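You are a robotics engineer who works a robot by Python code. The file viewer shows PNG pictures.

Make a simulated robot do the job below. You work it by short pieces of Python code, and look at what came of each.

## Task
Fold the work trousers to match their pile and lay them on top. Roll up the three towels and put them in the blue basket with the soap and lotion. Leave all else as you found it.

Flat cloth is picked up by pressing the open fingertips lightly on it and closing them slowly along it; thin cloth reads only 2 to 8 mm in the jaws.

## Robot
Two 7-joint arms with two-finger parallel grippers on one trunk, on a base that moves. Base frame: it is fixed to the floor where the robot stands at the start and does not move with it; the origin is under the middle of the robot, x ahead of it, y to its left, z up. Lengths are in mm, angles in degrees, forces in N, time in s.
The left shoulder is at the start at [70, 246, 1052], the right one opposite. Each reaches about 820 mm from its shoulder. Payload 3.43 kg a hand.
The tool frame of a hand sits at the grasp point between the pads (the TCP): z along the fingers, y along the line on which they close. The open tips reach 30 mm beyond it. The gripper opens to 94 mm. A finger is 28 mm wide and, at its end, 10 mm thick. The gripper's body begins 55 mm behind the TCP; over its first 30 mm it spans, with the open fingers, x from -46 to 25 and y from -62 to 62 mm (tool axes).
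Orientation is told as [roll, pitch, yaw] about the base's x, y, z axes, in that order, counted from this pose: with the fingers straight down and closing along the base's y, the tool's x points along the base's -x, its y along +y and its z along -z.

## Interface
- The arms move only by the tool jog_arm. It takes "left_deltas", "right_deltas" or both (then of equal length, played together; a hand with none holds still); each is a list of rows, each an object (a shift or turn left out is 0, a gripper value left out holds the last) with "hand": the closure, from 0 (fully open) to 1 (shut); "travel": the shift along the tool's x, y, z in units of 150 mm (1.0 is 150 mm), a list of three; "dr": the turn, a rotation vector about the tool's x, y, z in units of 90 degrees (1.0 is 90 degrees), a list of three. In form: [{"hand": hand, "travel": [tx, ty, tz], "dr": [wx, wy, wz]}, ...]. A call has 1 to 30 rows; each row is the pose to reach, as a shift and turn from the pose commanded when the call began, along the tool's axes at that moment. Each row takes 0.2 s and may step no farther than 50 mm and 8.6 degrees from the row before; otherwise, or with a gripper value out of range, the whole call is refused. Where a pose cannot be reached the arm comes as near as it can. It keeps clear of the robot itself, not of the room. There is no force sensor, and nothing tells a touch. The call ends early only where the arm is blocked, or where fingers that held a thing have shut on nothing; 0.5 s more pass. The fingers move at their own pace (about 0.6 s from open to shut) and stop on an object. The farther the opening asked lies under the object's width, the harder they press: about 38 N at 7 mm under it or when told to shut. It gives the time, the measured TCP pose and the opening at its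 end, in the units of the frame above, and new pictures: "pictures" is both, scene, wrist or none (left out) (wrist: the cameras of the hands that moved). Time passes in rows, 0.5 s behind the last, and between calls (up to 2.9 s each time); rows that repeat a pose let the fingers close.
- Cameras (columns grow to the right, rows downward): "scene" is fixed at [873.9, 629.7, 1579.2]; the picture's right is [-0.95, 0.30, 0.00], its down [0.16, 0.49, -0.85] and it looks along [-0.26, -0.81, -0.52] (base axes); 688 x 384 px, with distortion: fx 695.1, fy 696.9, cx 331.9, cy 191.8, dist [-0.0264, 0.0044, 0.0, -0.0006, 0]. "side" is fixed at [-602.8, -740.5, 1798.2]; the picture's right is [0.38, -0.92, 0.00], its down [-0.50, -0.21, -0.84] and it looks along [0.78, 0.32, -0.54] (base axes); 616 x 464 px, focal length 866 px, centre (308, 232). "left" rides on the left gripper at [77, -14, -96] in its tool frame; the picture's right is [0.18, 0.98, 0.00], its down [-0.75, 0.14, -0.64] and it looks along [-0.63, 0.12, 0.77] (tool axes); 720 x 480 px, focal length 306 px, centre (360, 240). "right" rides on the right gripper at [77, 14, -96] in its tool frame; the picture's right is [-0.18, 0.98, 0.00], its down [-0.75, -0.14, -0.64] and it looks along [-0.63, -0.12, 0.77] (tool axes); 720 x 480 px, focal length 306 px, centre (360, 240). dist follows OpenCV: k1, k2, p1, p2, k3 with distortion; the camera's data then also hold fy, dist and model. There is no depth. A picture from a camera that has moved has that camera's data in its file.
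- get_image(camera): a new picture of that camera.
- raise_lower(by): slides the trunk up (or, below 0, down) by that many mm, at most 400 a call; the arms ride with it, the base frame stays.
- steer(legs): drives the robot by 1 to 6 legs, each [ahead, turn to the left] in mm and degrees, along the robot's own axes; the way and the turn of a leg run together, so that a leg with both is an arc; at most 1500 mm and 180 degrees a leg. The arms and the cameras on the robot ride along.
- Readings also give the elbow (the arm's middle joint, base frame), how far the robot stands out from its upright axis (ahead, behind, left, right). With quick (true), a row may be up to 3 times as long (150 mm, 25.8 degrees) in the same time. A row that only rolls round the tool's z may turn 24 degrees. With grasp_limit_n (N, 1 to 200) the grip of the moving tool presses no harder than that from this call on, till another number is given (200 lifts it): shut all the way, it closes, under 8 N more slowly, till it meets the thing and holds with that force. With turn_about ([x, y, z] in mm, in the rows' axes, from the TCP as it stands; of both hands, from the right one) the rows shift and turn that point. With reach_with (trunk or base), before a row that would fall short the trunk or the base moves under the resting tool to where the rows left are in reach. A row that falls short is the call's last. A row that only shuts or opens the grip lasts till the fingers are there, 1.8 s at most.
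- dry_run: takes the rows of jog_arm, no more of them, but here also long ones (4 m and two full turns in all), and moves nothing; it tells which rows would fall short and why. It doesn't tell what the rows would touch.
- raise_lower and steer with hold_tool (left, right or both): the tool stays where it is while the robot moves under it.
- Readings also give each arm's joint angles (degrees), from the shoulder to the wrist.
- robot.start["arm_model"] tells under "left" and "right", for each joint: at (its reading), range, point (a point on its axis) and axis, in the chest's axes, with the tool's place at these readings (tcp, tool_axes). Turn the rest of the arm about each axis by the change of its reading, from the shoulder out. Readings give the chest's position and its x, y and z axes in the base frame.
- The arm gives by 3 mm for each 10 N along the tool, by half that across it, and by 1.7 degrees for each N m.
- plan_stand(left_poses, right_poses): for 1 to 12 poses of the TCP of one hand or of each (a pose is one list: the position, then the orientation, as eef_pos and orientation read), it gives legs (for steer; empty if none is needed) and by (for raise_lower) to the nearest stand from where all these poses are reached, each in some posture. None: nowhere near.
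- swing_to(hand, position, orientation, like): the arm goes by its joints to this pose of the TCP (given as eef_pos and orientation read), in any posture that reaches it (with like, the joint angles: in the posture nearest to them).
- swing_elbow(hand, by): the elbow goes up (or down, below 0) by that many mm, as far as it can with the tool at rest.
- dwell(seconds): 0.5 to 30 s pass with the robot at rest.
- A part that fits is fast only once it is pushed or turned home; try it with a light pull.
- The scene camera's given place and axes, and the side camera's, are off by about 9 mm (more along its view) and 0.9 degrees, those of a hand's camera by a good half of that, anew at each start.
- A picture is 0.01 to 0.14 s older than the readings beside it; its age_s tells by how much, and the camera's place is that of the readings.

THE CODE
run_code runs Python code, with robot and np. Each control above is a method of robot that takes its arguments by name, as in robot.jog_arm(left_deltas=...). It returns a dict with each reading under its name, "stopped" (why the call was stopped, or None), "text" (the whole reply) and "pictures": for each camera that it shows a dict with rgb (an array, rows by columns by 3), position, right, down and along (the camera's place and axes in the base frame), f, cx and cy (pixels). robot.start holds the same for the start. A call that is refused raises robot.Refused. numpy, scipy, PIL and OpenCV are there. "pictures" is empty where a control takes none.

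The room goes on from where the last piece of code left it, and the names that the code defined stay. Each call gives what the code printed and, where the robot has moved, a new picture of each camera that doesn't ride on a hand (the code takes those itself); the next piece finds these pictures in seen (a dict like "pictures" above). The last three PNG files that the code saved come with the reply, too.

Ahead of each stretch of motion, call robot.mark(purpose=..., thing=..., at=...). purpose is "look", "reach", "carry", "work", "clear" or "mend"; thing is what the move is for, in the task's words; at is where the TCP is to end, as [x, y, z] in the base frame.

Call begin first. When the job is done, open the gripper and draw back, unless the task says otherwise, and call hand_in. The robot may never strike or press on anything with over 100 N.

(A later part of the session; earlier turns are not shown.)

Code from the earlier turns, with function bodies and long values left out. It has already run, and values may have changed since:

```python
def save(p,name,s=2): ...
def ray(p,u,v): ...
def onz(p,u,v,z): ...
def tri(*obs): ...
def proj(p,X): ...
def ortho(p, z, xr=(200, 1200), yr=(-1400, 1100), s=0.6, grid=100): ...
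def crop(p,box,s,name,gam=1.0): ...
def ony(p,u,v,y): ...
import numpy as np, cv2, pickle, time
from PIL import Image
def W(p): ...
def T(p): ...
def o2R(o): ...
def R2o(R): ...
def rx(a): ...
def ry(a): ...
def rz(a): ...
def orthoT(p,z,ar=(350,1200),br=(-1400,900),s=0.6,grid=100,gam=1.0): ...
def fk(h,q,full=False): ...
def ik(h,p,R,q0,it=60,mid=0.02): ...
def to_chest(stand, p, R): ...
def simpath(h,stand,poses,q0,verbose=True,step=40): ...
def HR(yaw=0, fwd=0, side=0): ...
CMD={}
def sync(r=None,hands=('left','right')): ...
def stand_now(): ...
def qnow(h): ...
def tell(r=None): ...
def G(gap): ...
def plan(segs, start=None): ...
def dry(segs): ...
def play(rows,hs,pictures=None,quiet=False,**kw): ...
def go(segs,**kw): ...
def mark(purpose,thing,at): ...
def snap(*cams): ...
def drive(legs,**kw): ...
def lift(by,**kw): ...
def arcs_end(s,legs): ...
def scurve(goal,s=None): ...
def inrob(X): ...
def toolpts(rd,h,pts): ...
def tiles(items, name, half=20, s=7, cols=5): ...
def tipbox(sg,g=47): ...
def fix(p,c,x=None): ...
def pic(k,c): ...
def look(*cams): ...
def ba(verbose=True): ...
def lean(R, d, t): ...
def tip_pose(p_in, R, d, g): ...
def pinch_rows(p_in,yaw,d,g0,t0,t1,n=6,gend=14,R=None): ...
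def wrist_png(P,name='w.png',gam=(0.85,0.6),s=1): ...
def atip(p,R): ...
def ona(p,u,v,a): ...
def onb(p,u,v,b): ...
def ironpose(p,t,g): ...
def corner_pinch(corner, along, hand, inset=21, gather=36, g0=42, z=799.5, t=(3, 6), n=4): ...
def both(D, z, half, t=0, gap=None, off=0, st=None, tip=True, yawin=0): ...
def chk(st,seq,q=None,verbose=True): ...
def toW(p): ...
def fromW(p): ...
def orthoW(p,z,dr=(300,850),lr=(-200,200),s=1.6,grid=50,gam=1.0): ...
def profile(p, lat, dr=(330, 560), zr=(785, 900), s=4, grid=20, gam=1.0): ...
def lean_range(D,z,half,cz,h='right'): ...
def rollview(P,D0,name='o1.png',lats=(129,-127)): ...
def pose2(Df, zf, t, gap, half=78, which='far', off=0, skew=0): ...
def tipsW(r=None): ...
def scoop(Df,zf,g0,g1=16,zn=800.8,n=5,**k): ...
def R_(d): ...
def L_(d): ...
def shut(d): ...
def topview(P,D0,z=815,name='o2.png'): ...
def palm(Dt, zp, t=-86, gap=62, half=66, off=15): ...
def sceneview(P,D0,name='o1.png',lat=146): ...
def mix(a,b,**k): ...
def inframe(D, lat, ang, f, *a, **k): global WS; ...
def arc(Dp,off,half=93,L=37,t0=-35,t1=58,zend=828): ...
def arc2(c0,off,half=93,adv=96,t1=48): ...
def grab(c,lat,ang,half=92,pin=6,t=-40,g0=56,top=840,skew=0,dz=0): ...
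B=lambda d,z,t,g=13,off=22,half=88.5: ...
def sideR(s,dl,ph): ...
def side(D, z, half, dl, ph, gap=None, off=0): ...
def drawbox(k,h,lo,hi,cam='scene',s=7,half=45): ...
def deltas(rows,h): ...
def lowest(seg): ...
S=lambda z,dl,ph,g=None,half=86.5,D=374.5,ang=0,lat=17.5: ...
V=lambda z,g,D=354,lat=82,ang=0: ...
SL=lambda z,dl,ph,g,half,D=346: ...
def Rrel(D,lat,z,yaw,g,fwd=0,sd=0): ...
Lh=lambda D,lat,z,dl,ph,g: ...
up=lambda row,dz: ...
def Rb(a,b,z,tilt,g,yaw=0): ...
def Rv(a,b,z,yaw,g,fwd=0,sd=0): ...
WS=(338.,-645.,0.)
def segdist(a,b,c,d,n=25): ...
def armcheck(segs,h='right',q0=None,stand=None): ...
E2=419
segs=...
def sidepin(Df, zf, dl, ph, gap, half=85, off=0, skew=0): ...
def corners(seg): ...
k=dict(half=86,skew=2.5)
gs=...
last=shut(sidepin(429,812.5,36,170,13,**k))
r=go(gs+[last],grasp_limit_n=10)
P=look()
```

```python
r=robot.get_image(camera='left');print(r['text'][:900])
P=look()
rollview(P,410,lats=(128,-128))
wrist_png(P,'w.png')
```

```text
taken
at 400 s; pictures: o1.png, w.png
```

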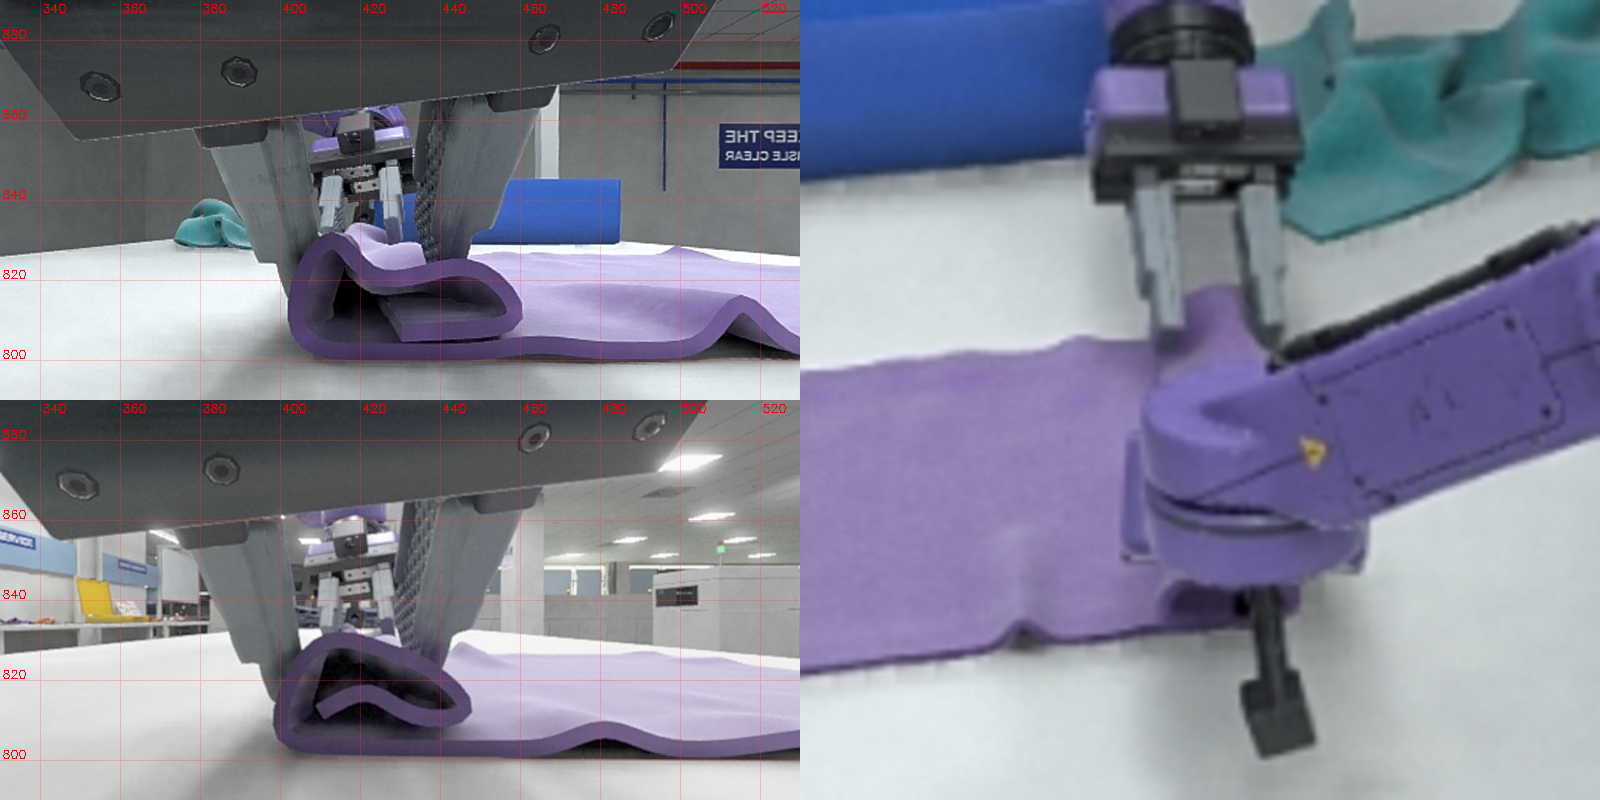

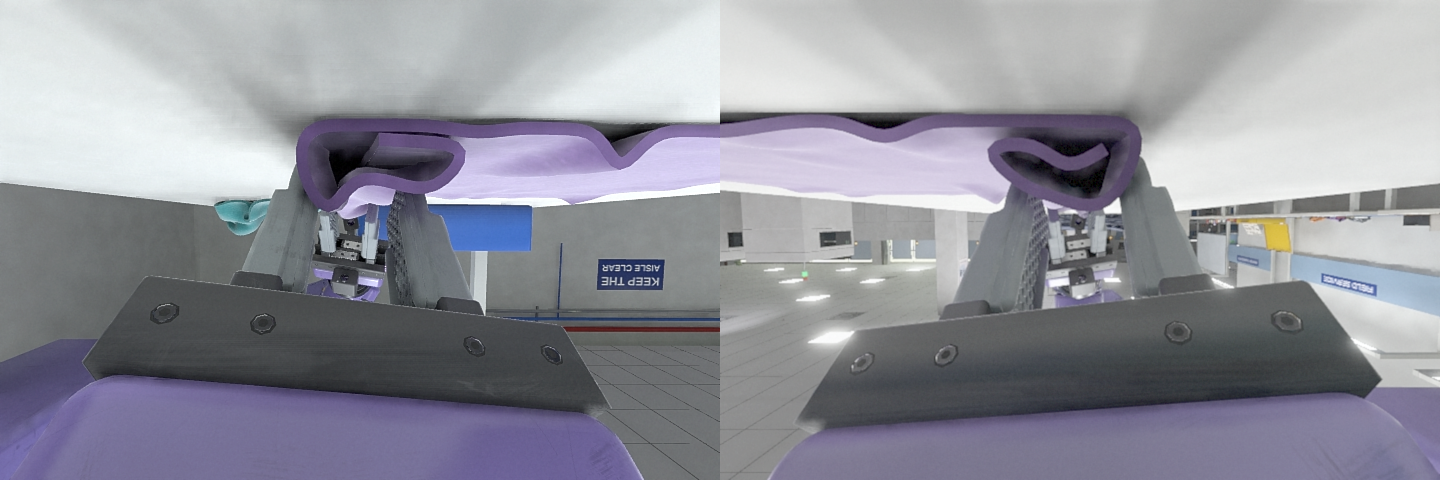

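```python
k=dict(half=86,skew=2.5)
gs=[sidepin(438,812,36,168,28,**k),sidepin(437,812,36,168,20,**k),sidepin(437,813,35,170,13,**k)]
CMD['left'][2]=G(35.8);CMD['right'][2]=G(36.6)
r=go(gs,grasp_limit_n=200)
P=look()
wrist_png(P,'w.png')
rollview(P,420,lats=(128,-128))
tipsW()
```

```text
STOPPED: clock: 401.3
left_eef_pos: [708.6, -611.1, 840.6]
left_orientation: [14.0, -54.0, -113.4]
left_finger_gap: 11.4
left_joint angles: [74.7, 66.4, 68.7, 103.4, -21.3, -45.4, -98.5]
left_elbow: [522.0, -265.0, 1135.0]
right_eef_pos: [679.3, -831.2, 840.6]
right_orientation: [-13.9, -53.7, 100.9]
right_finger_gap: 12.5
right_joint angles: [52.1, 52.1, 94.8, 106.7, -59.2, -38.8, -65.4]
right_elbow: [449.0, -1220.0, 1062.0]
left joints allow a turn about the tool's z of: [80.0, -330.0]
right joints allow a turn about the tool's z of: [330.0, -110.0]
trunk travel left (down, up): [-763.0, 77.0]
robot x, y, heading: [267.8, -742.4, -5.9]
stands out: [480.0, 270.0, 570.0, 520.0]
chest position: [267.5, -741.9, 1183.1]
chest axes: [[0.9947, -0.1032, 0.0001], [0.1032, 0.9947, 0.0], [0.0, 0.0, 1.0]]
stopped in row 3 (right hand): the held thing left the tool; the commanded pose is now the measured one
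t 401.3 stopped stopped in row 3 (right hand): the held thing left the tool; the commanded pose is now the measured one stand [ 3.4360e+02 -7.0990e+02  1.0000e-01  1.1831e+03]
  left [ 768.6 -533.7  840.6] err [0. 0. 0.] 0.0 z [-0.   -0.82 -0.57] y [ 0.98 -0.1   0.14] gap 11.4 q [75, 66, 69, 103, -21, -45, -98] el [ 547. -209. 1135.]
  right [ 762.5 -755.6  840.6] err [0. 0. 0.] 0.0 z [ 0.    0.82 -0.57] y [-0.99 -0.1  -0.14] gap 12.5 q [52, 52, 95, 107, -59, -39, -65] el [  574. -1166.  1062.]
Traceback (most recent call last):
  File "code152", line 4, in <module>
    r=go(gs,grasp_limit_n=200)
RuntimeError: stopped
at 401 s; pictures: scene, side
```

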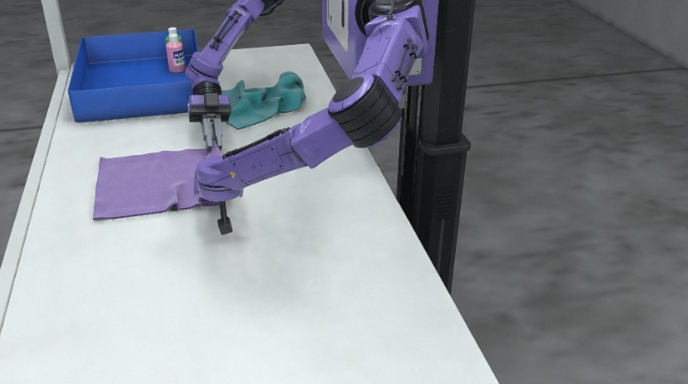

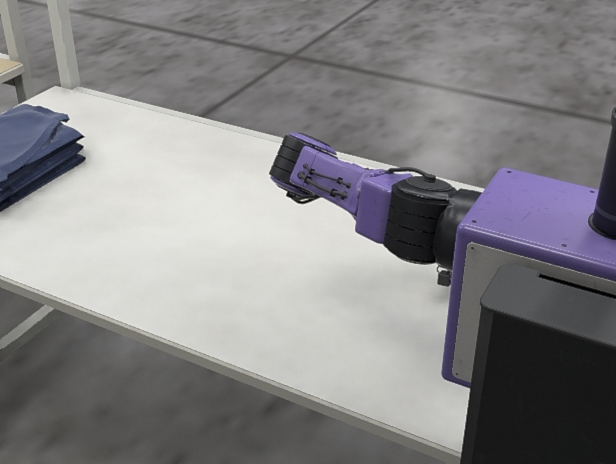

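```python
P=look()
wrist_png(P,'w.png')
rollview(P,420,lats=(128,-128))
tipsW();print(CMD['left'][2],CMD['right'][2])
```

```text
left [[424.9, 87.3, 822.7], [436.1, 86.1, 824.3]] gap 11.4
right [[430.7, -85.5, 824.2], [418.4, -86.7, 822.5]] gap 12.5
0.8617021276595744 0.8617021276595744
at 401 s; pictures: w.png, o1.png
```

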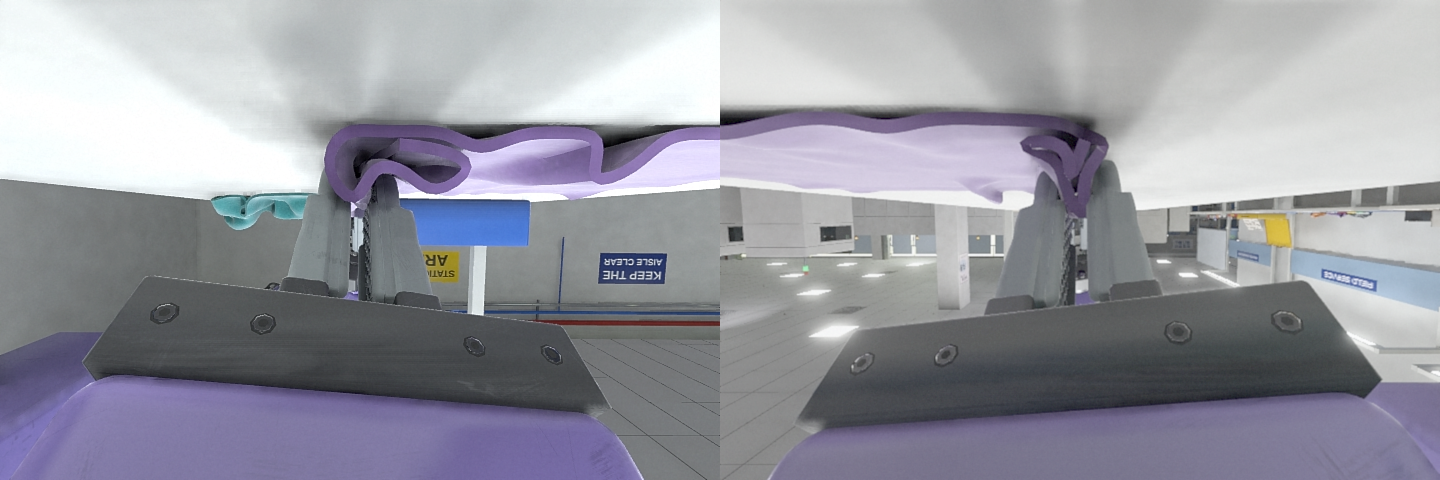

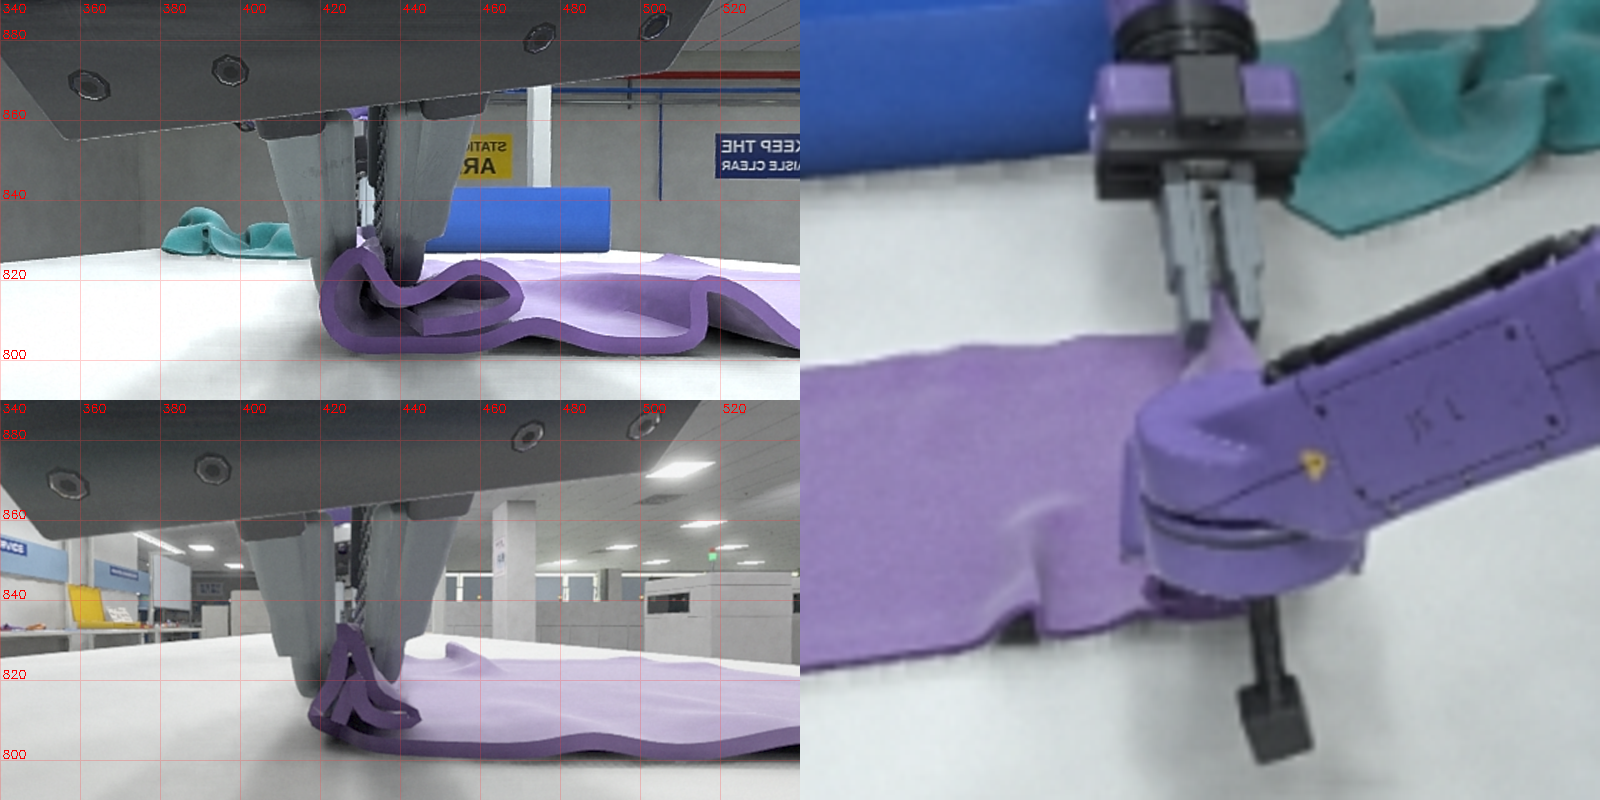

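```python
def sides(D,z,half,dl,ph,gap=None,off=0,skew=0):
    return dict(left=side(D+skew,z,half,dl,ph,gap,off)['left'],right=side(D-skew,z,half,dl,ph,gap,off)['right'])
g0=dict(left=(None,None,0),right=(None,None,0))
segs=[g0,dict(sides(426,840,86,30,174,0,skew=2),v=15),dict(sides(422,866,86,20,182,0,skew=1),v=25),dict(sides(418,896,85,11,192,0),v=30),dict(sides(414,926,85,6,205,0),v=30)]
for s in segs[1:]: print(lowest(s))
mark('work','purple towel',segs[-1]['right'][0])
r=go(segs)
P=look()
wrist_png(P,'w.png')
c=fromW((420,0,880));u,v=proj(P['scene'],W(c));u,v=int(u),int(v)
Image.fromarray(P['scene']['rgb']).crop((u-150,v-90,u+90,v+110)).resize((1200,1000),Image.BICUBIC).save('s.png')
```

```text
{'left': [827.0, 856.4, 817.4], 'right': [827.0, 856.4, 817.4]}
{'left': [852.5, 870.0, 817.2], 'right': [852.5, 870.0, 817.2]}
{'left': [880.5, 878.0, 827.5], 'right': [880.5, 878.0, 827.5]}
{'left': [909.2, 891.3, 854.1], 'right': [909.2, 891.3, 854.1]}
t 403.4 stopped None stand [ 3.4340e+02 -7.0980e+02  1.0000e-01  1.1832e+03]
  left [ 751.3 -530.2  929.3] err [-0.7 -0.   0.2] 0.4 z [ 0.   -0.99 -0.11] y [ 0.91  0.05 -0.42] gap 5.0 q [70, 73, 74, 105, 17, -65, -84] el [ 514. -194. 1137.]
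  right [ 751.4 -760.3  929.4] err [-0.6 -0.5  0.3] 0.3 z [ 0.    0.99 -0.11] y [-0.91  0.05  0.42] gap 8.3 q [37, 57, 111, 110, -15, -45, -68] el [  532. -1184.  1046.]
at 404 s; pictures: scene, side, w.png, s.png
```

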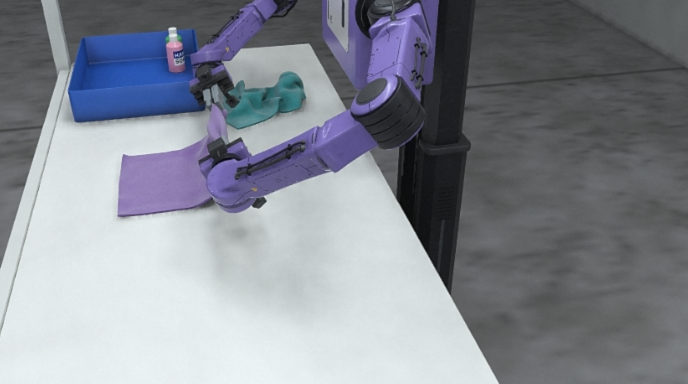

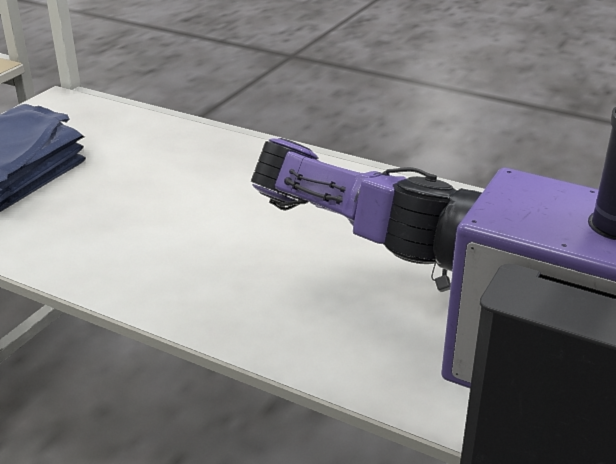

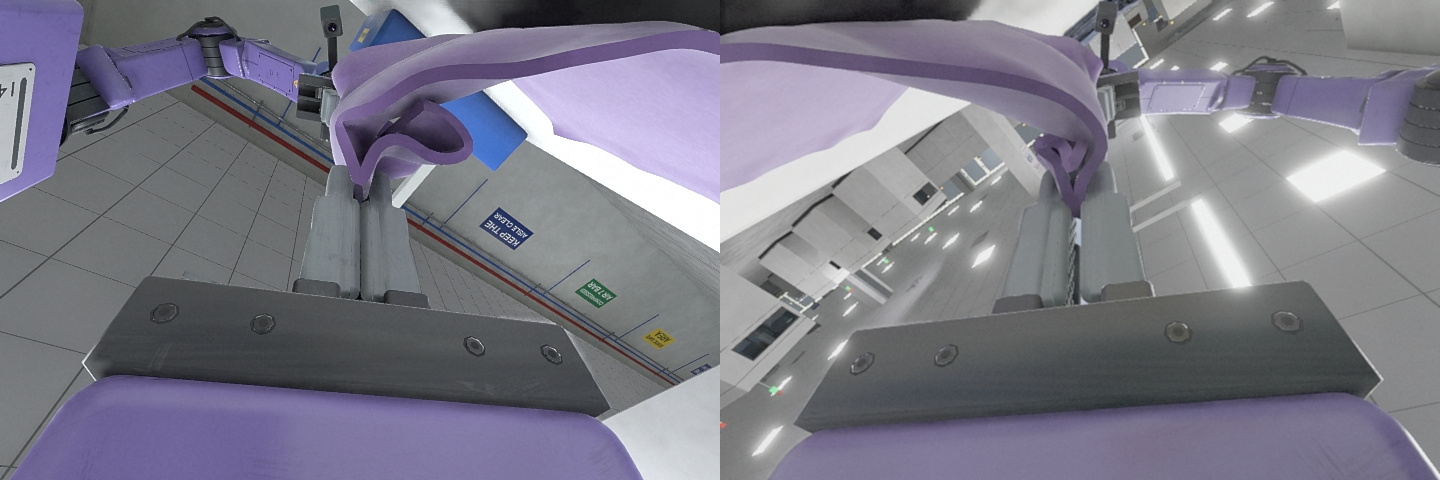

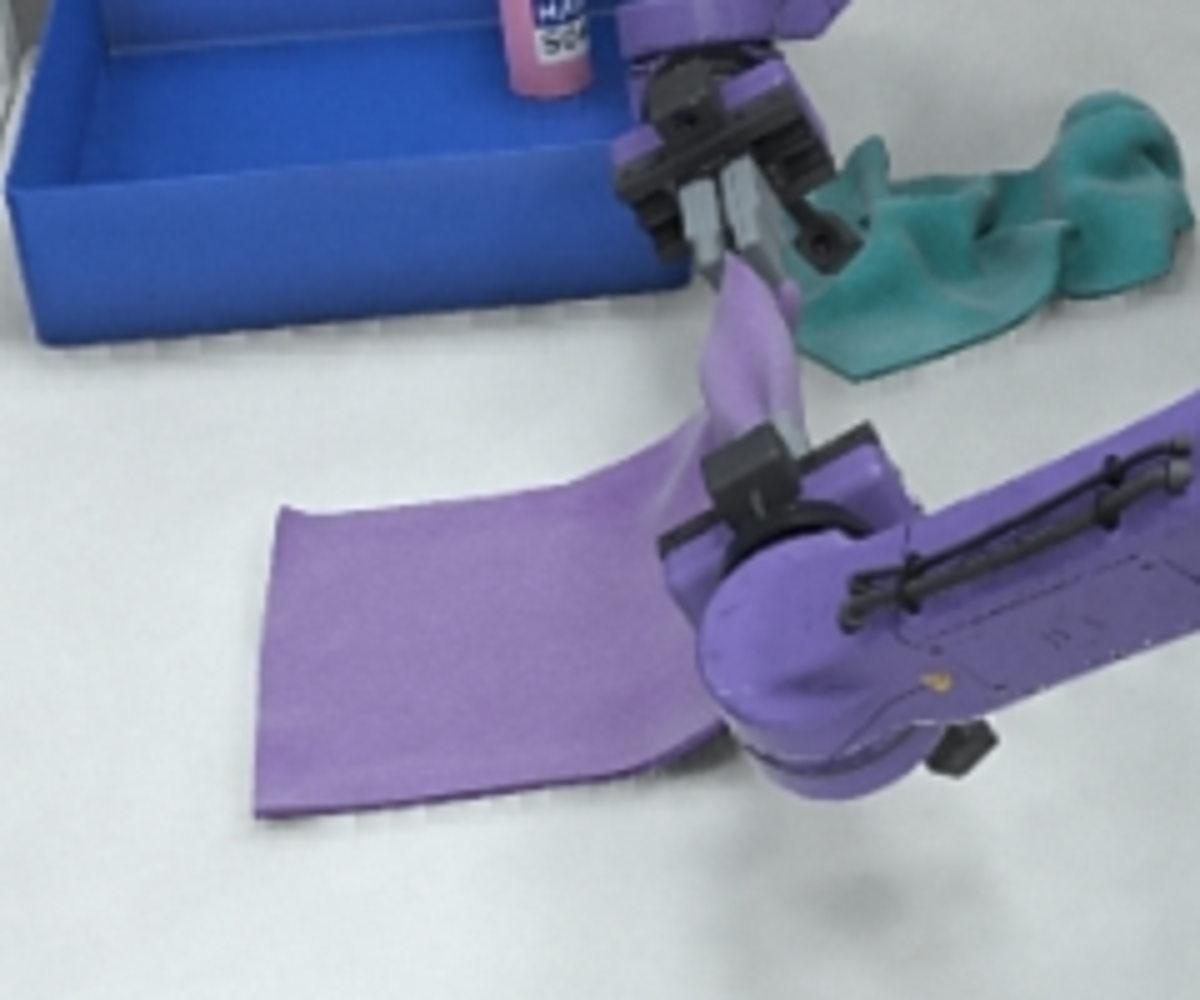

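```python
def twirl(D,z,half,dl,p0,p1,gap=None,off=0):
    n=int(np.ceil(abs(p1-p0)/45.));return [dict(side(D,z,half,dl,p,gap,off),w=22.6) for p in np.linspace(p0,p1,n+1)[1:]]
for end in(490,510,530):
    r=dry(twirl(414,926,85,6,205,end,0))
```

```text
every row is in reach
left hand would fall short: row 7 (row 7: joint 7 at its end (1 is at the shoulder); short by 1.0 mm and 19.0 degrees; another posture of the arm reaches the last pose; with reach_with the robot looks for a place from which the rows are in reach)
right hand would fall short: row 7 (row 7: joint 7 at its end (1 is at the shoulder); short by 1.0 mm and 7.0 degrees; another posture of the arm reaches the last pose; with reach_with the robot looks for a place from which the rows are in reach)
left hand would fall short: row 8 (row 8: joint 7 at its end (1 is at the shoulder); short by 2.0 mm and 39.0 degrees; another posture of the arm reaches the last pose; with reach_with the robot looks for a place from which the rows are in reach)
right hand would fall short: row 8 (row 8: joint 7 at its end (1 is at the shoulder); short by 2.0 mm and 27.0 degrees; another posture of the arm reaches the last pose; with reach_with the robot looks for a place from which the rows are in reach)
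at 404 s; pictures: scene, side
```

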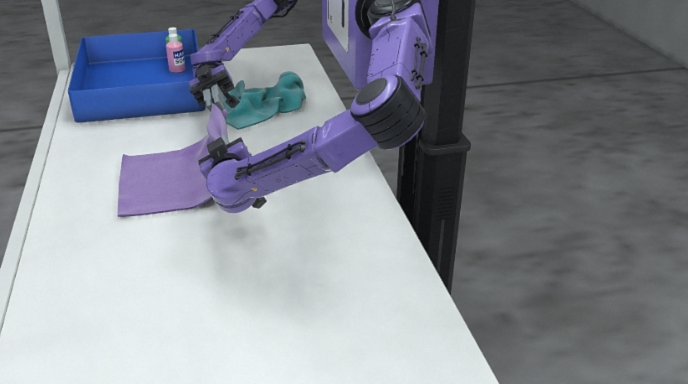

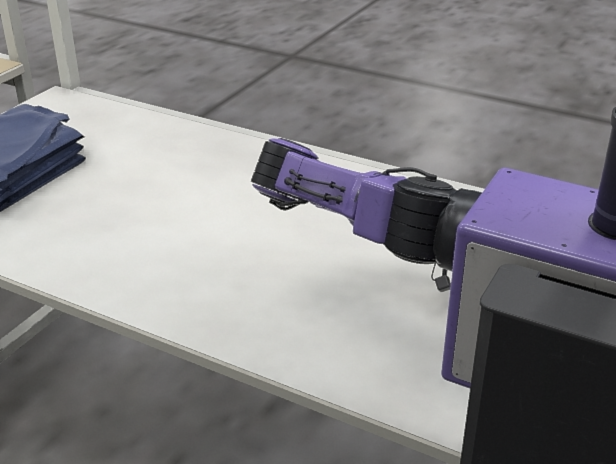

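```python
segs=twirl(414,926,85,6,205,487,0)
r=go(segs)
P=look()
wrist_png(P,'w.png')
def sc(P,D,lat,z,name='s.png',box=(150,90,90,110),s=5):
    c=fromW((D,lat,z));u,v=proj(P['scene'],W(c));u,v=int(u),int(v)
    im=Image.fromarray(P['scene']['rgb']).crop((u-box[0],v-box[1],u+box[2],v+box[3]));im.resize((im.width*s,im.height*s),Image.BICUBIC).save(name)
sc(P,420,0,880)
Image.fromarray(orthoW(P['scene'],803,dr=(300,750),lr=(-250,250),s=1.6)).save('o2.png')
```

```text
t 407.1 stopped None stand [ 3.4390e+02 -7.1000e+02  1.0000e-01  1.1833e+03]
  left [ 752.  -530.3  929.3] err [-0.  -0.1  0.2] 0.1 z [-0.   -0.99 -0.1 ] y [ 0.6  -0.08  0.79] gap 5.0 q [114, 48, 12, 105, 63, -78, 173] el [ 607. -254. 1239.]
  right [ 752.3 -760.4  929.1] err [ 0.3 -0.6 -0. ] 0.2 z [ 0.    0.99 -0.1 ] y [-0.6  -0.08 -0.8 ] gap 7.0 q [92, 50, 47, 109, 46, -48, 170] el [  617. -1164.  1168.]
at 408 s; pictures: scene, side, w.png, s.png, o2.png
```

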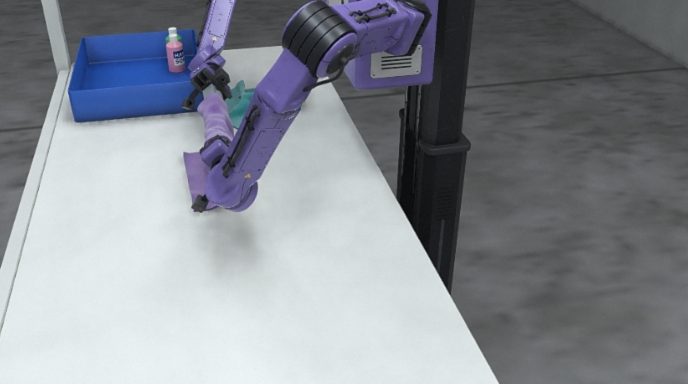

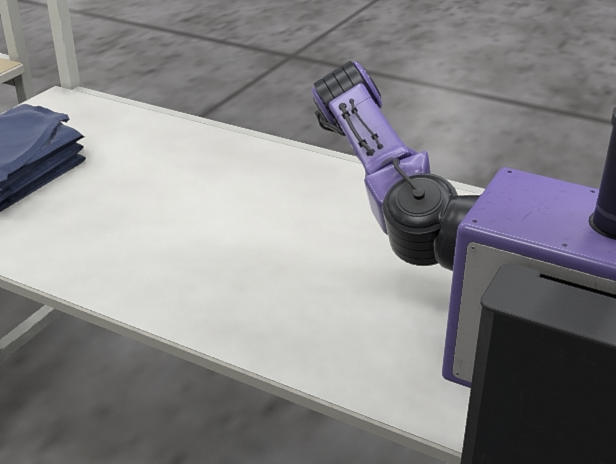

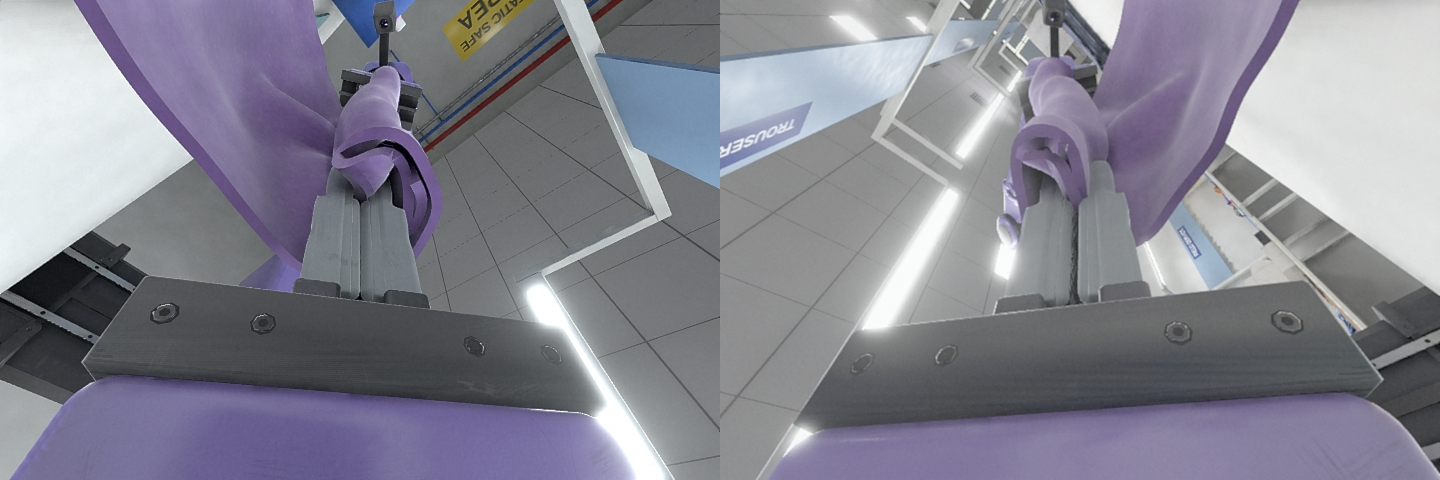

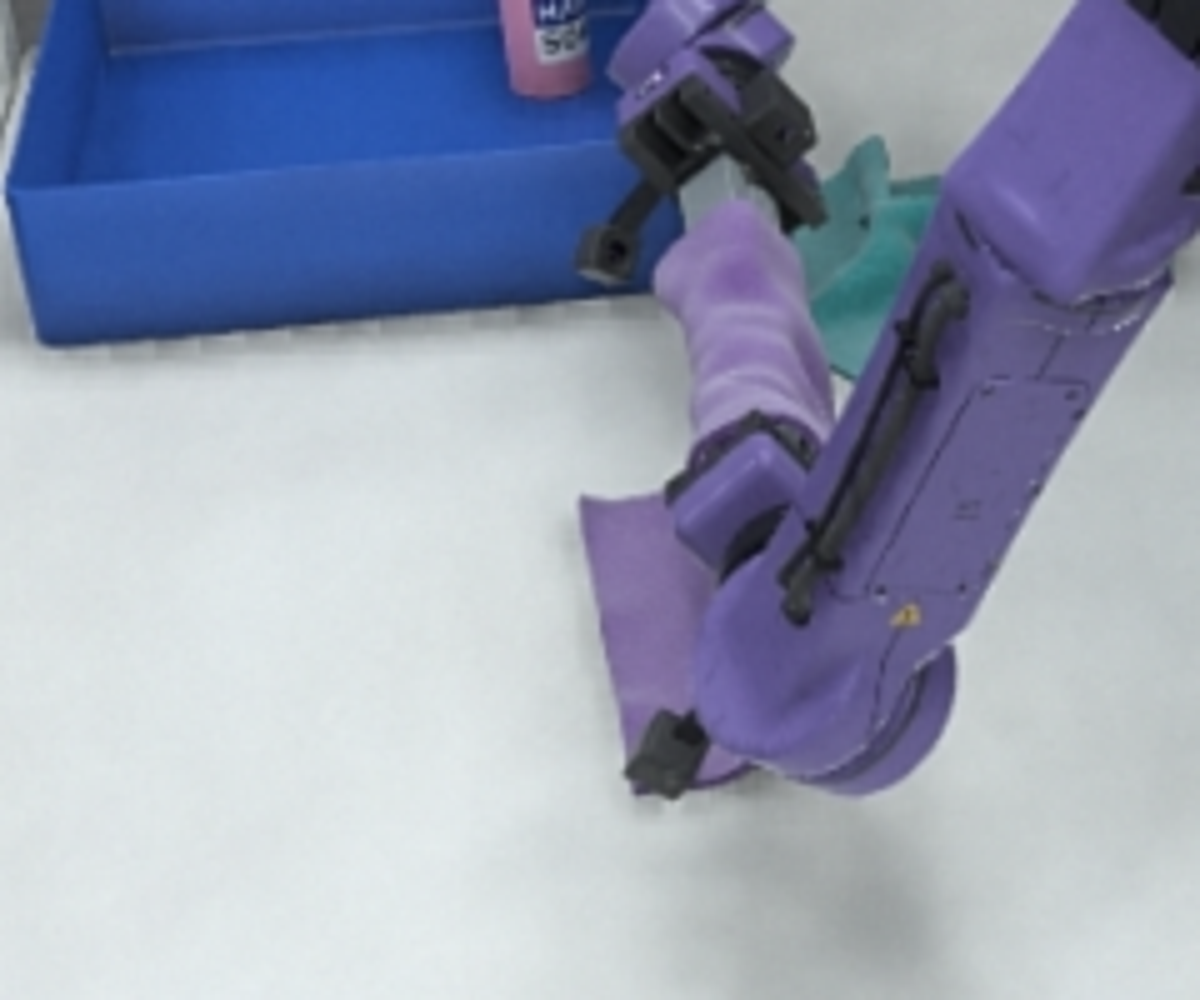

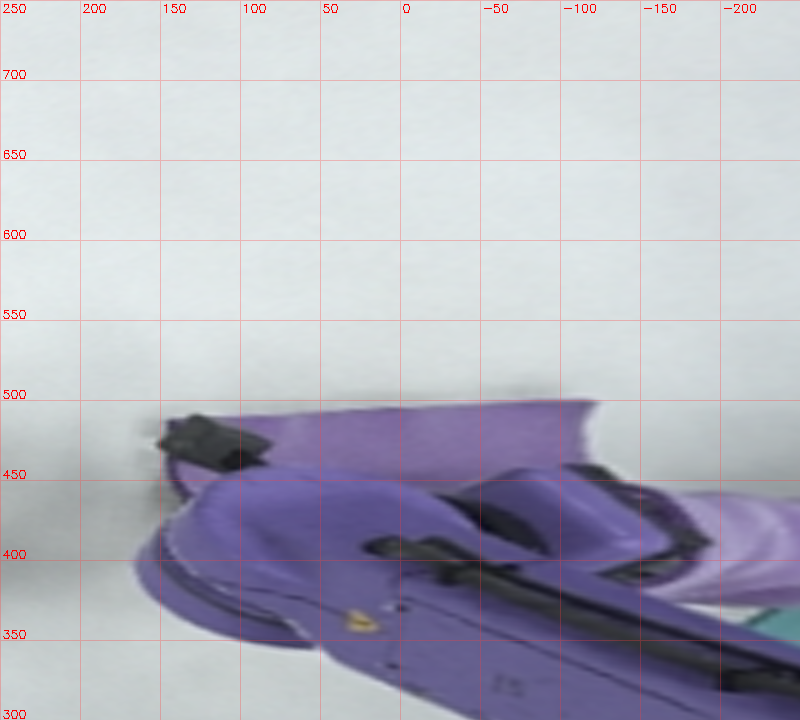

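```python
segs=[dict(side(392,902,85,9,485,0,10),v=30),dict(side(368,872,85,14,485,0,22),v=30),dict(side(348,846,85,20,485,0,30),v=25),dict(side(342,831,85,23,485,0,32),v=15)]
rel=[dict(side(344,833,85,23,485,18,32),n=2),dict(side(344,833,110,23,485,18,32),v=14),dict(side(344,835,150,24,485,18,32),v=20)]
for s in segs+rel: print(lowest(s))
r=dry(segs+rel)
armcheck(segs+rel)
```

```text
{'left': [886.0, 860.7, 846.6], 'right': [886.0, 860.7, 846.6]}
{'left': [856.3, 838.9, 829.3], 'right': [856.3, 838.9, 829.3]}
{'left': [830.8, 823.1, 818.8], 'right': [830.8, 823.1, 818.8]}
{'left': [816.1, 813.3, 811.6], 'right': [816.1, 813.3, 811.6]}
{'left': [811.3, 815.3, 813.6], 'right': [811.3, 815.3, 813.6]}
{'left': [811.3, 815.3, 813.6], 'right': [811.3, 815.3, 813.6]}
{'left': [813.4, 819.1, 818.2], 'right': [813.4, 819.1, 818.2]}
every row is in reach
True [ 91.  48.  44. 112.  49. -43. 160.] el [  624. -1157.  1167.] wr [ 730. -937.  936.] rim 84
True [ 90.  45.  42. 114.  52. -35. 151.] el [  632. -1148.  1162.] wr [ 706. -921.  925.] rim 103
True [ 89.  43.  41. 116.  55. -27. 142.] el [  638. -1140.  1157.] wr [ 686. -907.  921.] rim 122
True [ 88.  42.  41. 117.  58. -23. 137.] el [  642. -1135.  1154.] wr [ 680. -901.  917.] rim 128
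True [ 90.  41.  40. 117.  60. -24. 137.] el [  645. -1132.  1160.] wr [ 682. -901.  919.] rim 127
True [ 94.  42.  34. 117.  60. -29. 139.] el [  640. -1139.  1175.] wr [ 682. -926.  919.] rim 115
True [101.  44.  25. 118.  58. -34. 143.] el [  631. -1150.  1199.] wr [ 682. -964.  924.] rim 98
at 408 s; pictures: scene, side
```

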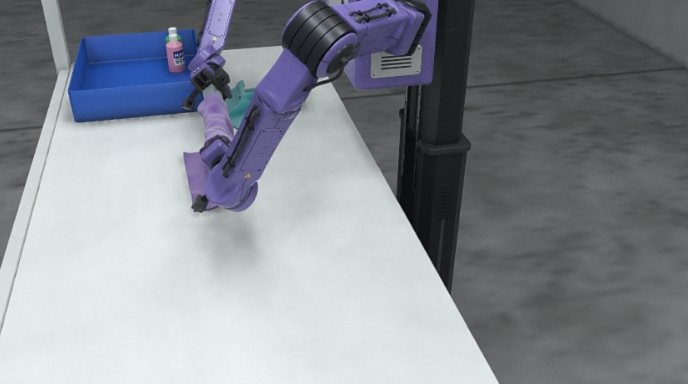

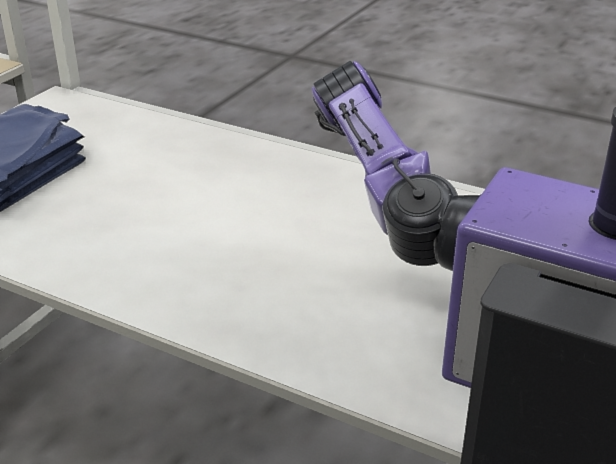

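```python
mark('work','purple towel',segs[-1]['right'][0])
r=go(segs+rel[:2])
P=look()
wrist_png(P,'w.png')
sc(P,360,30,830)
```

```text
t 410.5 stopped None stand [ 3.4370e+02 -7.0990e+02  1.0000e-01  1.1833e+03]
  left [ 682.1 -475.7  844.6] err [ 0.1 -0.3 -0.1] 0.3 z [ 0.   -0.92 -0.39] y [ 0.57 -0.32  0.76] gap 17.8 q [116, 47, -3, 110, 57, -64, 154] el [ 602. -250. 1242.]
  right [ 681.6 -750.3  844.6] err [-0.4  0.3 -0.1] 0.1 z [ 0.    0.92 -0.39] y [-0.57 -0.32 -0.75] gap 18.4 q [90, 47, 40, 117, 48, -24, 146] el [  626. -1154.  1159.]
at 410 s; pictures: scene, side, w.png, s.png
```

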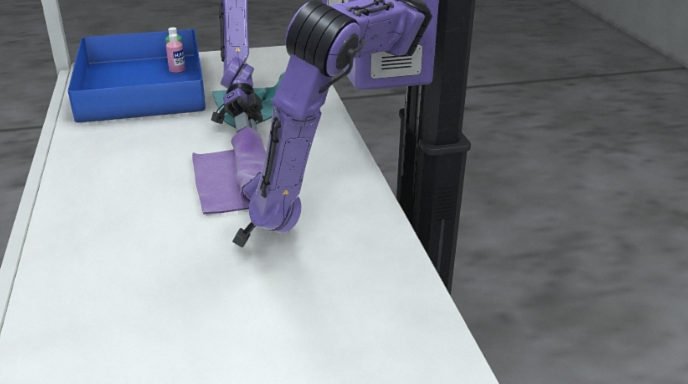

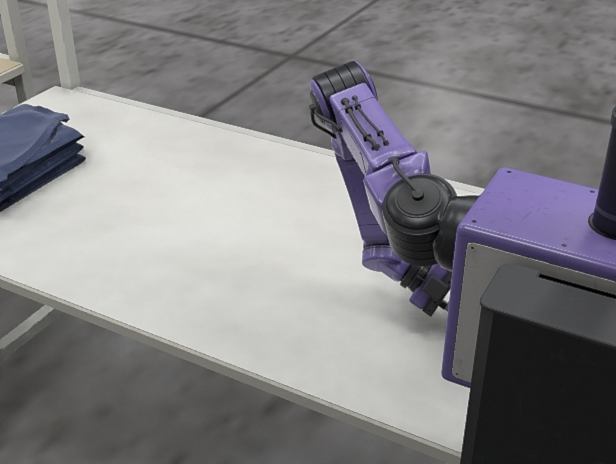

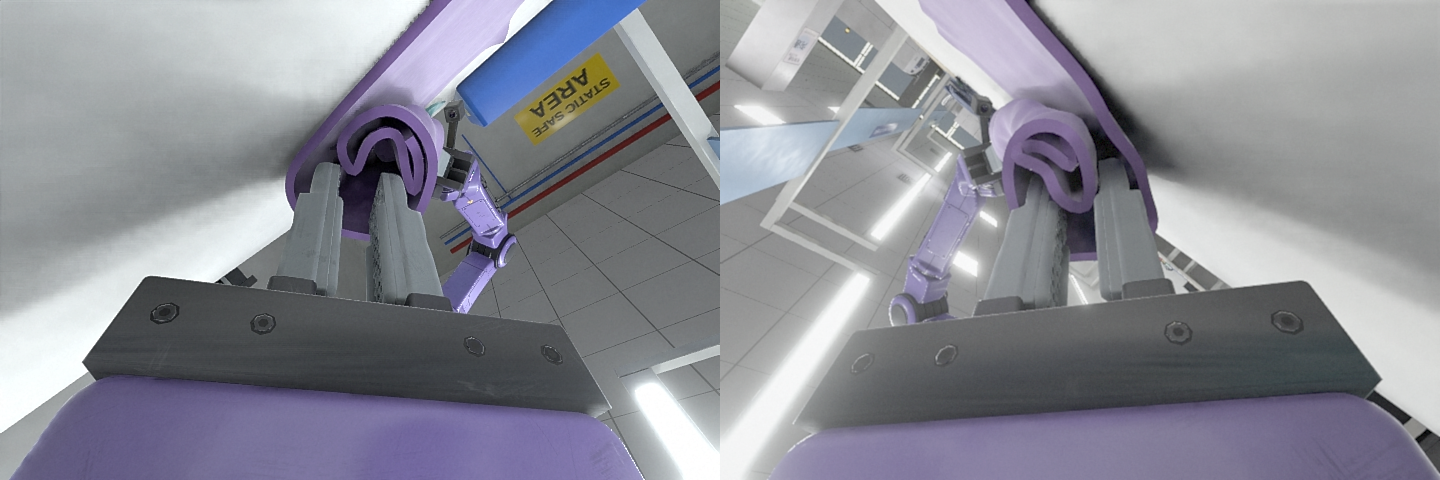

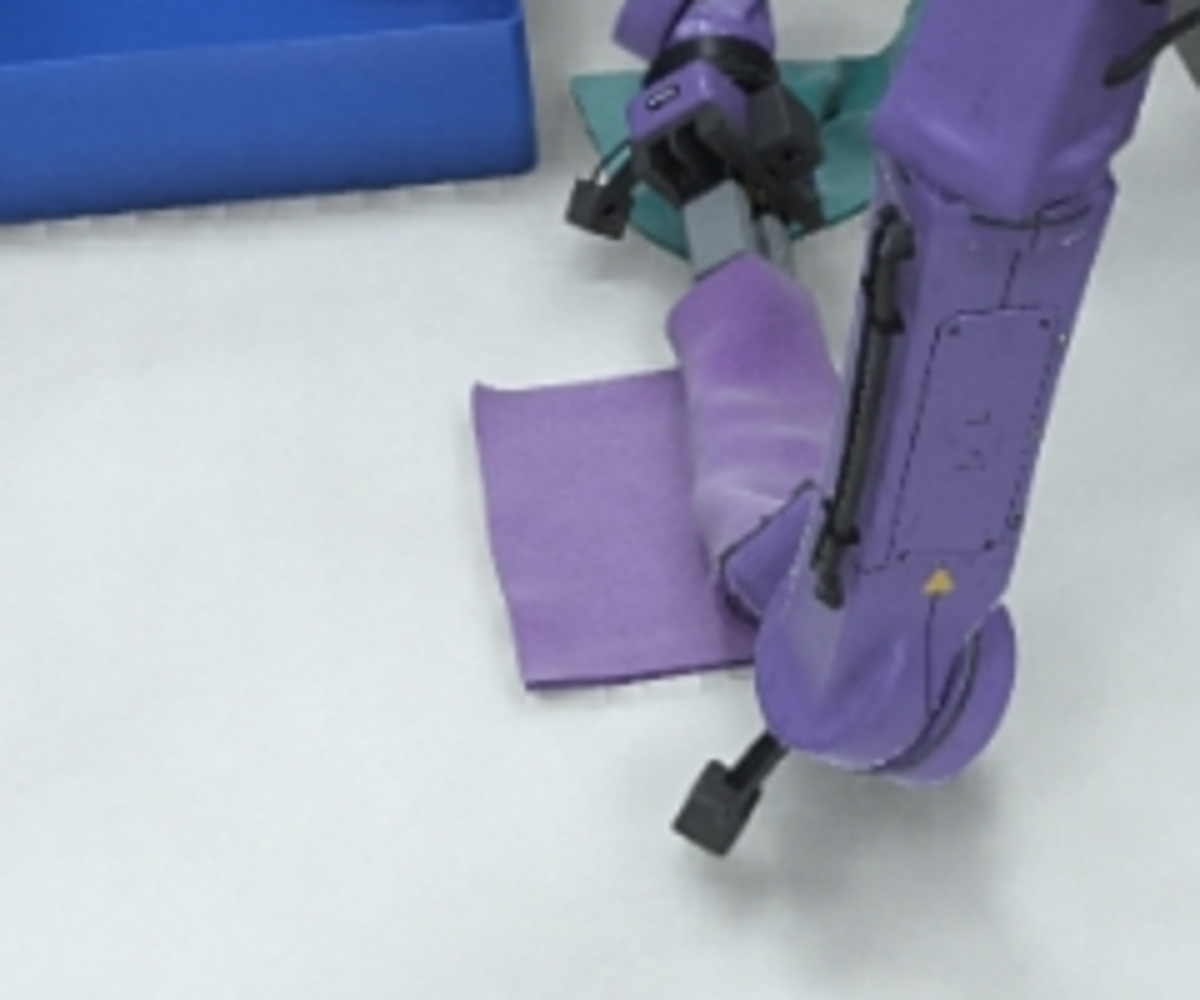

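```python
o=32
s1=[dict(side(344,834,152,24,485,18,o),v=21)]
s2=[dict(side(345,856,160,28,450,22,o),w=17,v=40),dict(side(346,870,158,33,390,28,o),w=20,v=40),dict(side(347,878,150,38,330,34,o),w=20,v=40),dict(side(348,882,138,42,270,42,o),w=20,v=40),dict(side(348,878,118,44,215,60,o),w=19,v=40),dict(side(348,866,98,42,180,76,o),w=12,v=40)]
for s in s1+s2: print(lowest(s))
r=dry(s1+s2)
assert 'every row' in r['text']
mark('reach','purple towel',s2[-1]['right'][0])
r=go(s1+s2,quick=True)
P=look()
wrist_png(P,'w.png')
rollview(P,350,lats=(128+o,-128+o))
Image.fromarray(np.hstack([orthoW(P['left'],815,dr=(270,500),lr=(o,o+170),s=3.5,grid=20),orthoW(P['right'],815,dr=(270,500),lr=(o-170,o),s=3.5,grid=20,gam=.7)])).save('o2.png')
```

```text
{'left': [812.4, 818.1, 817.2], 'right': [812.4, 818.1, 817.2]}
{'left': [837.5, 851.8, 890.2], 'right': [837.5, 851.8, 890.2]}
{'left': [849.8, 870.3, 983.3], 'right': [849.8, 870.3, 983.3]}
{'left': [857.8, 887.1, 1009.8], 'right': [857.8, 887.1, 1009.8]}
{'left': [859.0, 901.7, 968.5], 'right': [859.0, 901.7, 968.5]}
{'left': [853.2, 901.7, 912.8], 'right': [853.2, 901.7, 912.8]}
{'left': [855.6, 904.3, 877.8], 'right': [855.6, 904.3, 877.8]}
every row is in reach
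t 415.6 stopped None stand [ 3.4380e+02 -7.0990e+02  1.0000e-01  1.1823e+03]
  left [ 685.7 -492.6  886.2] err [-0.3  0.1  0.1] 0.1 z [-0.   -0.74 -0.67] y [ 1. -0. -0.] gap 75.8 q [138, 83, 8, 126, -36, -45, -77] el [ 462. -177. 1193.]
  right [ 686.1 -733.7  885.8] err [ 0.1 -0.4 -0.3] 0.4 z [-0.    0.75 -0.67] y [-1. -0.  0.] gap 75.5 q [97, 48, 50, 128, -82, -15, -24] el [  626. -1155.  1189.]
at 416 s; pictures: scene, side, w.png, o1.png, o2.png
```

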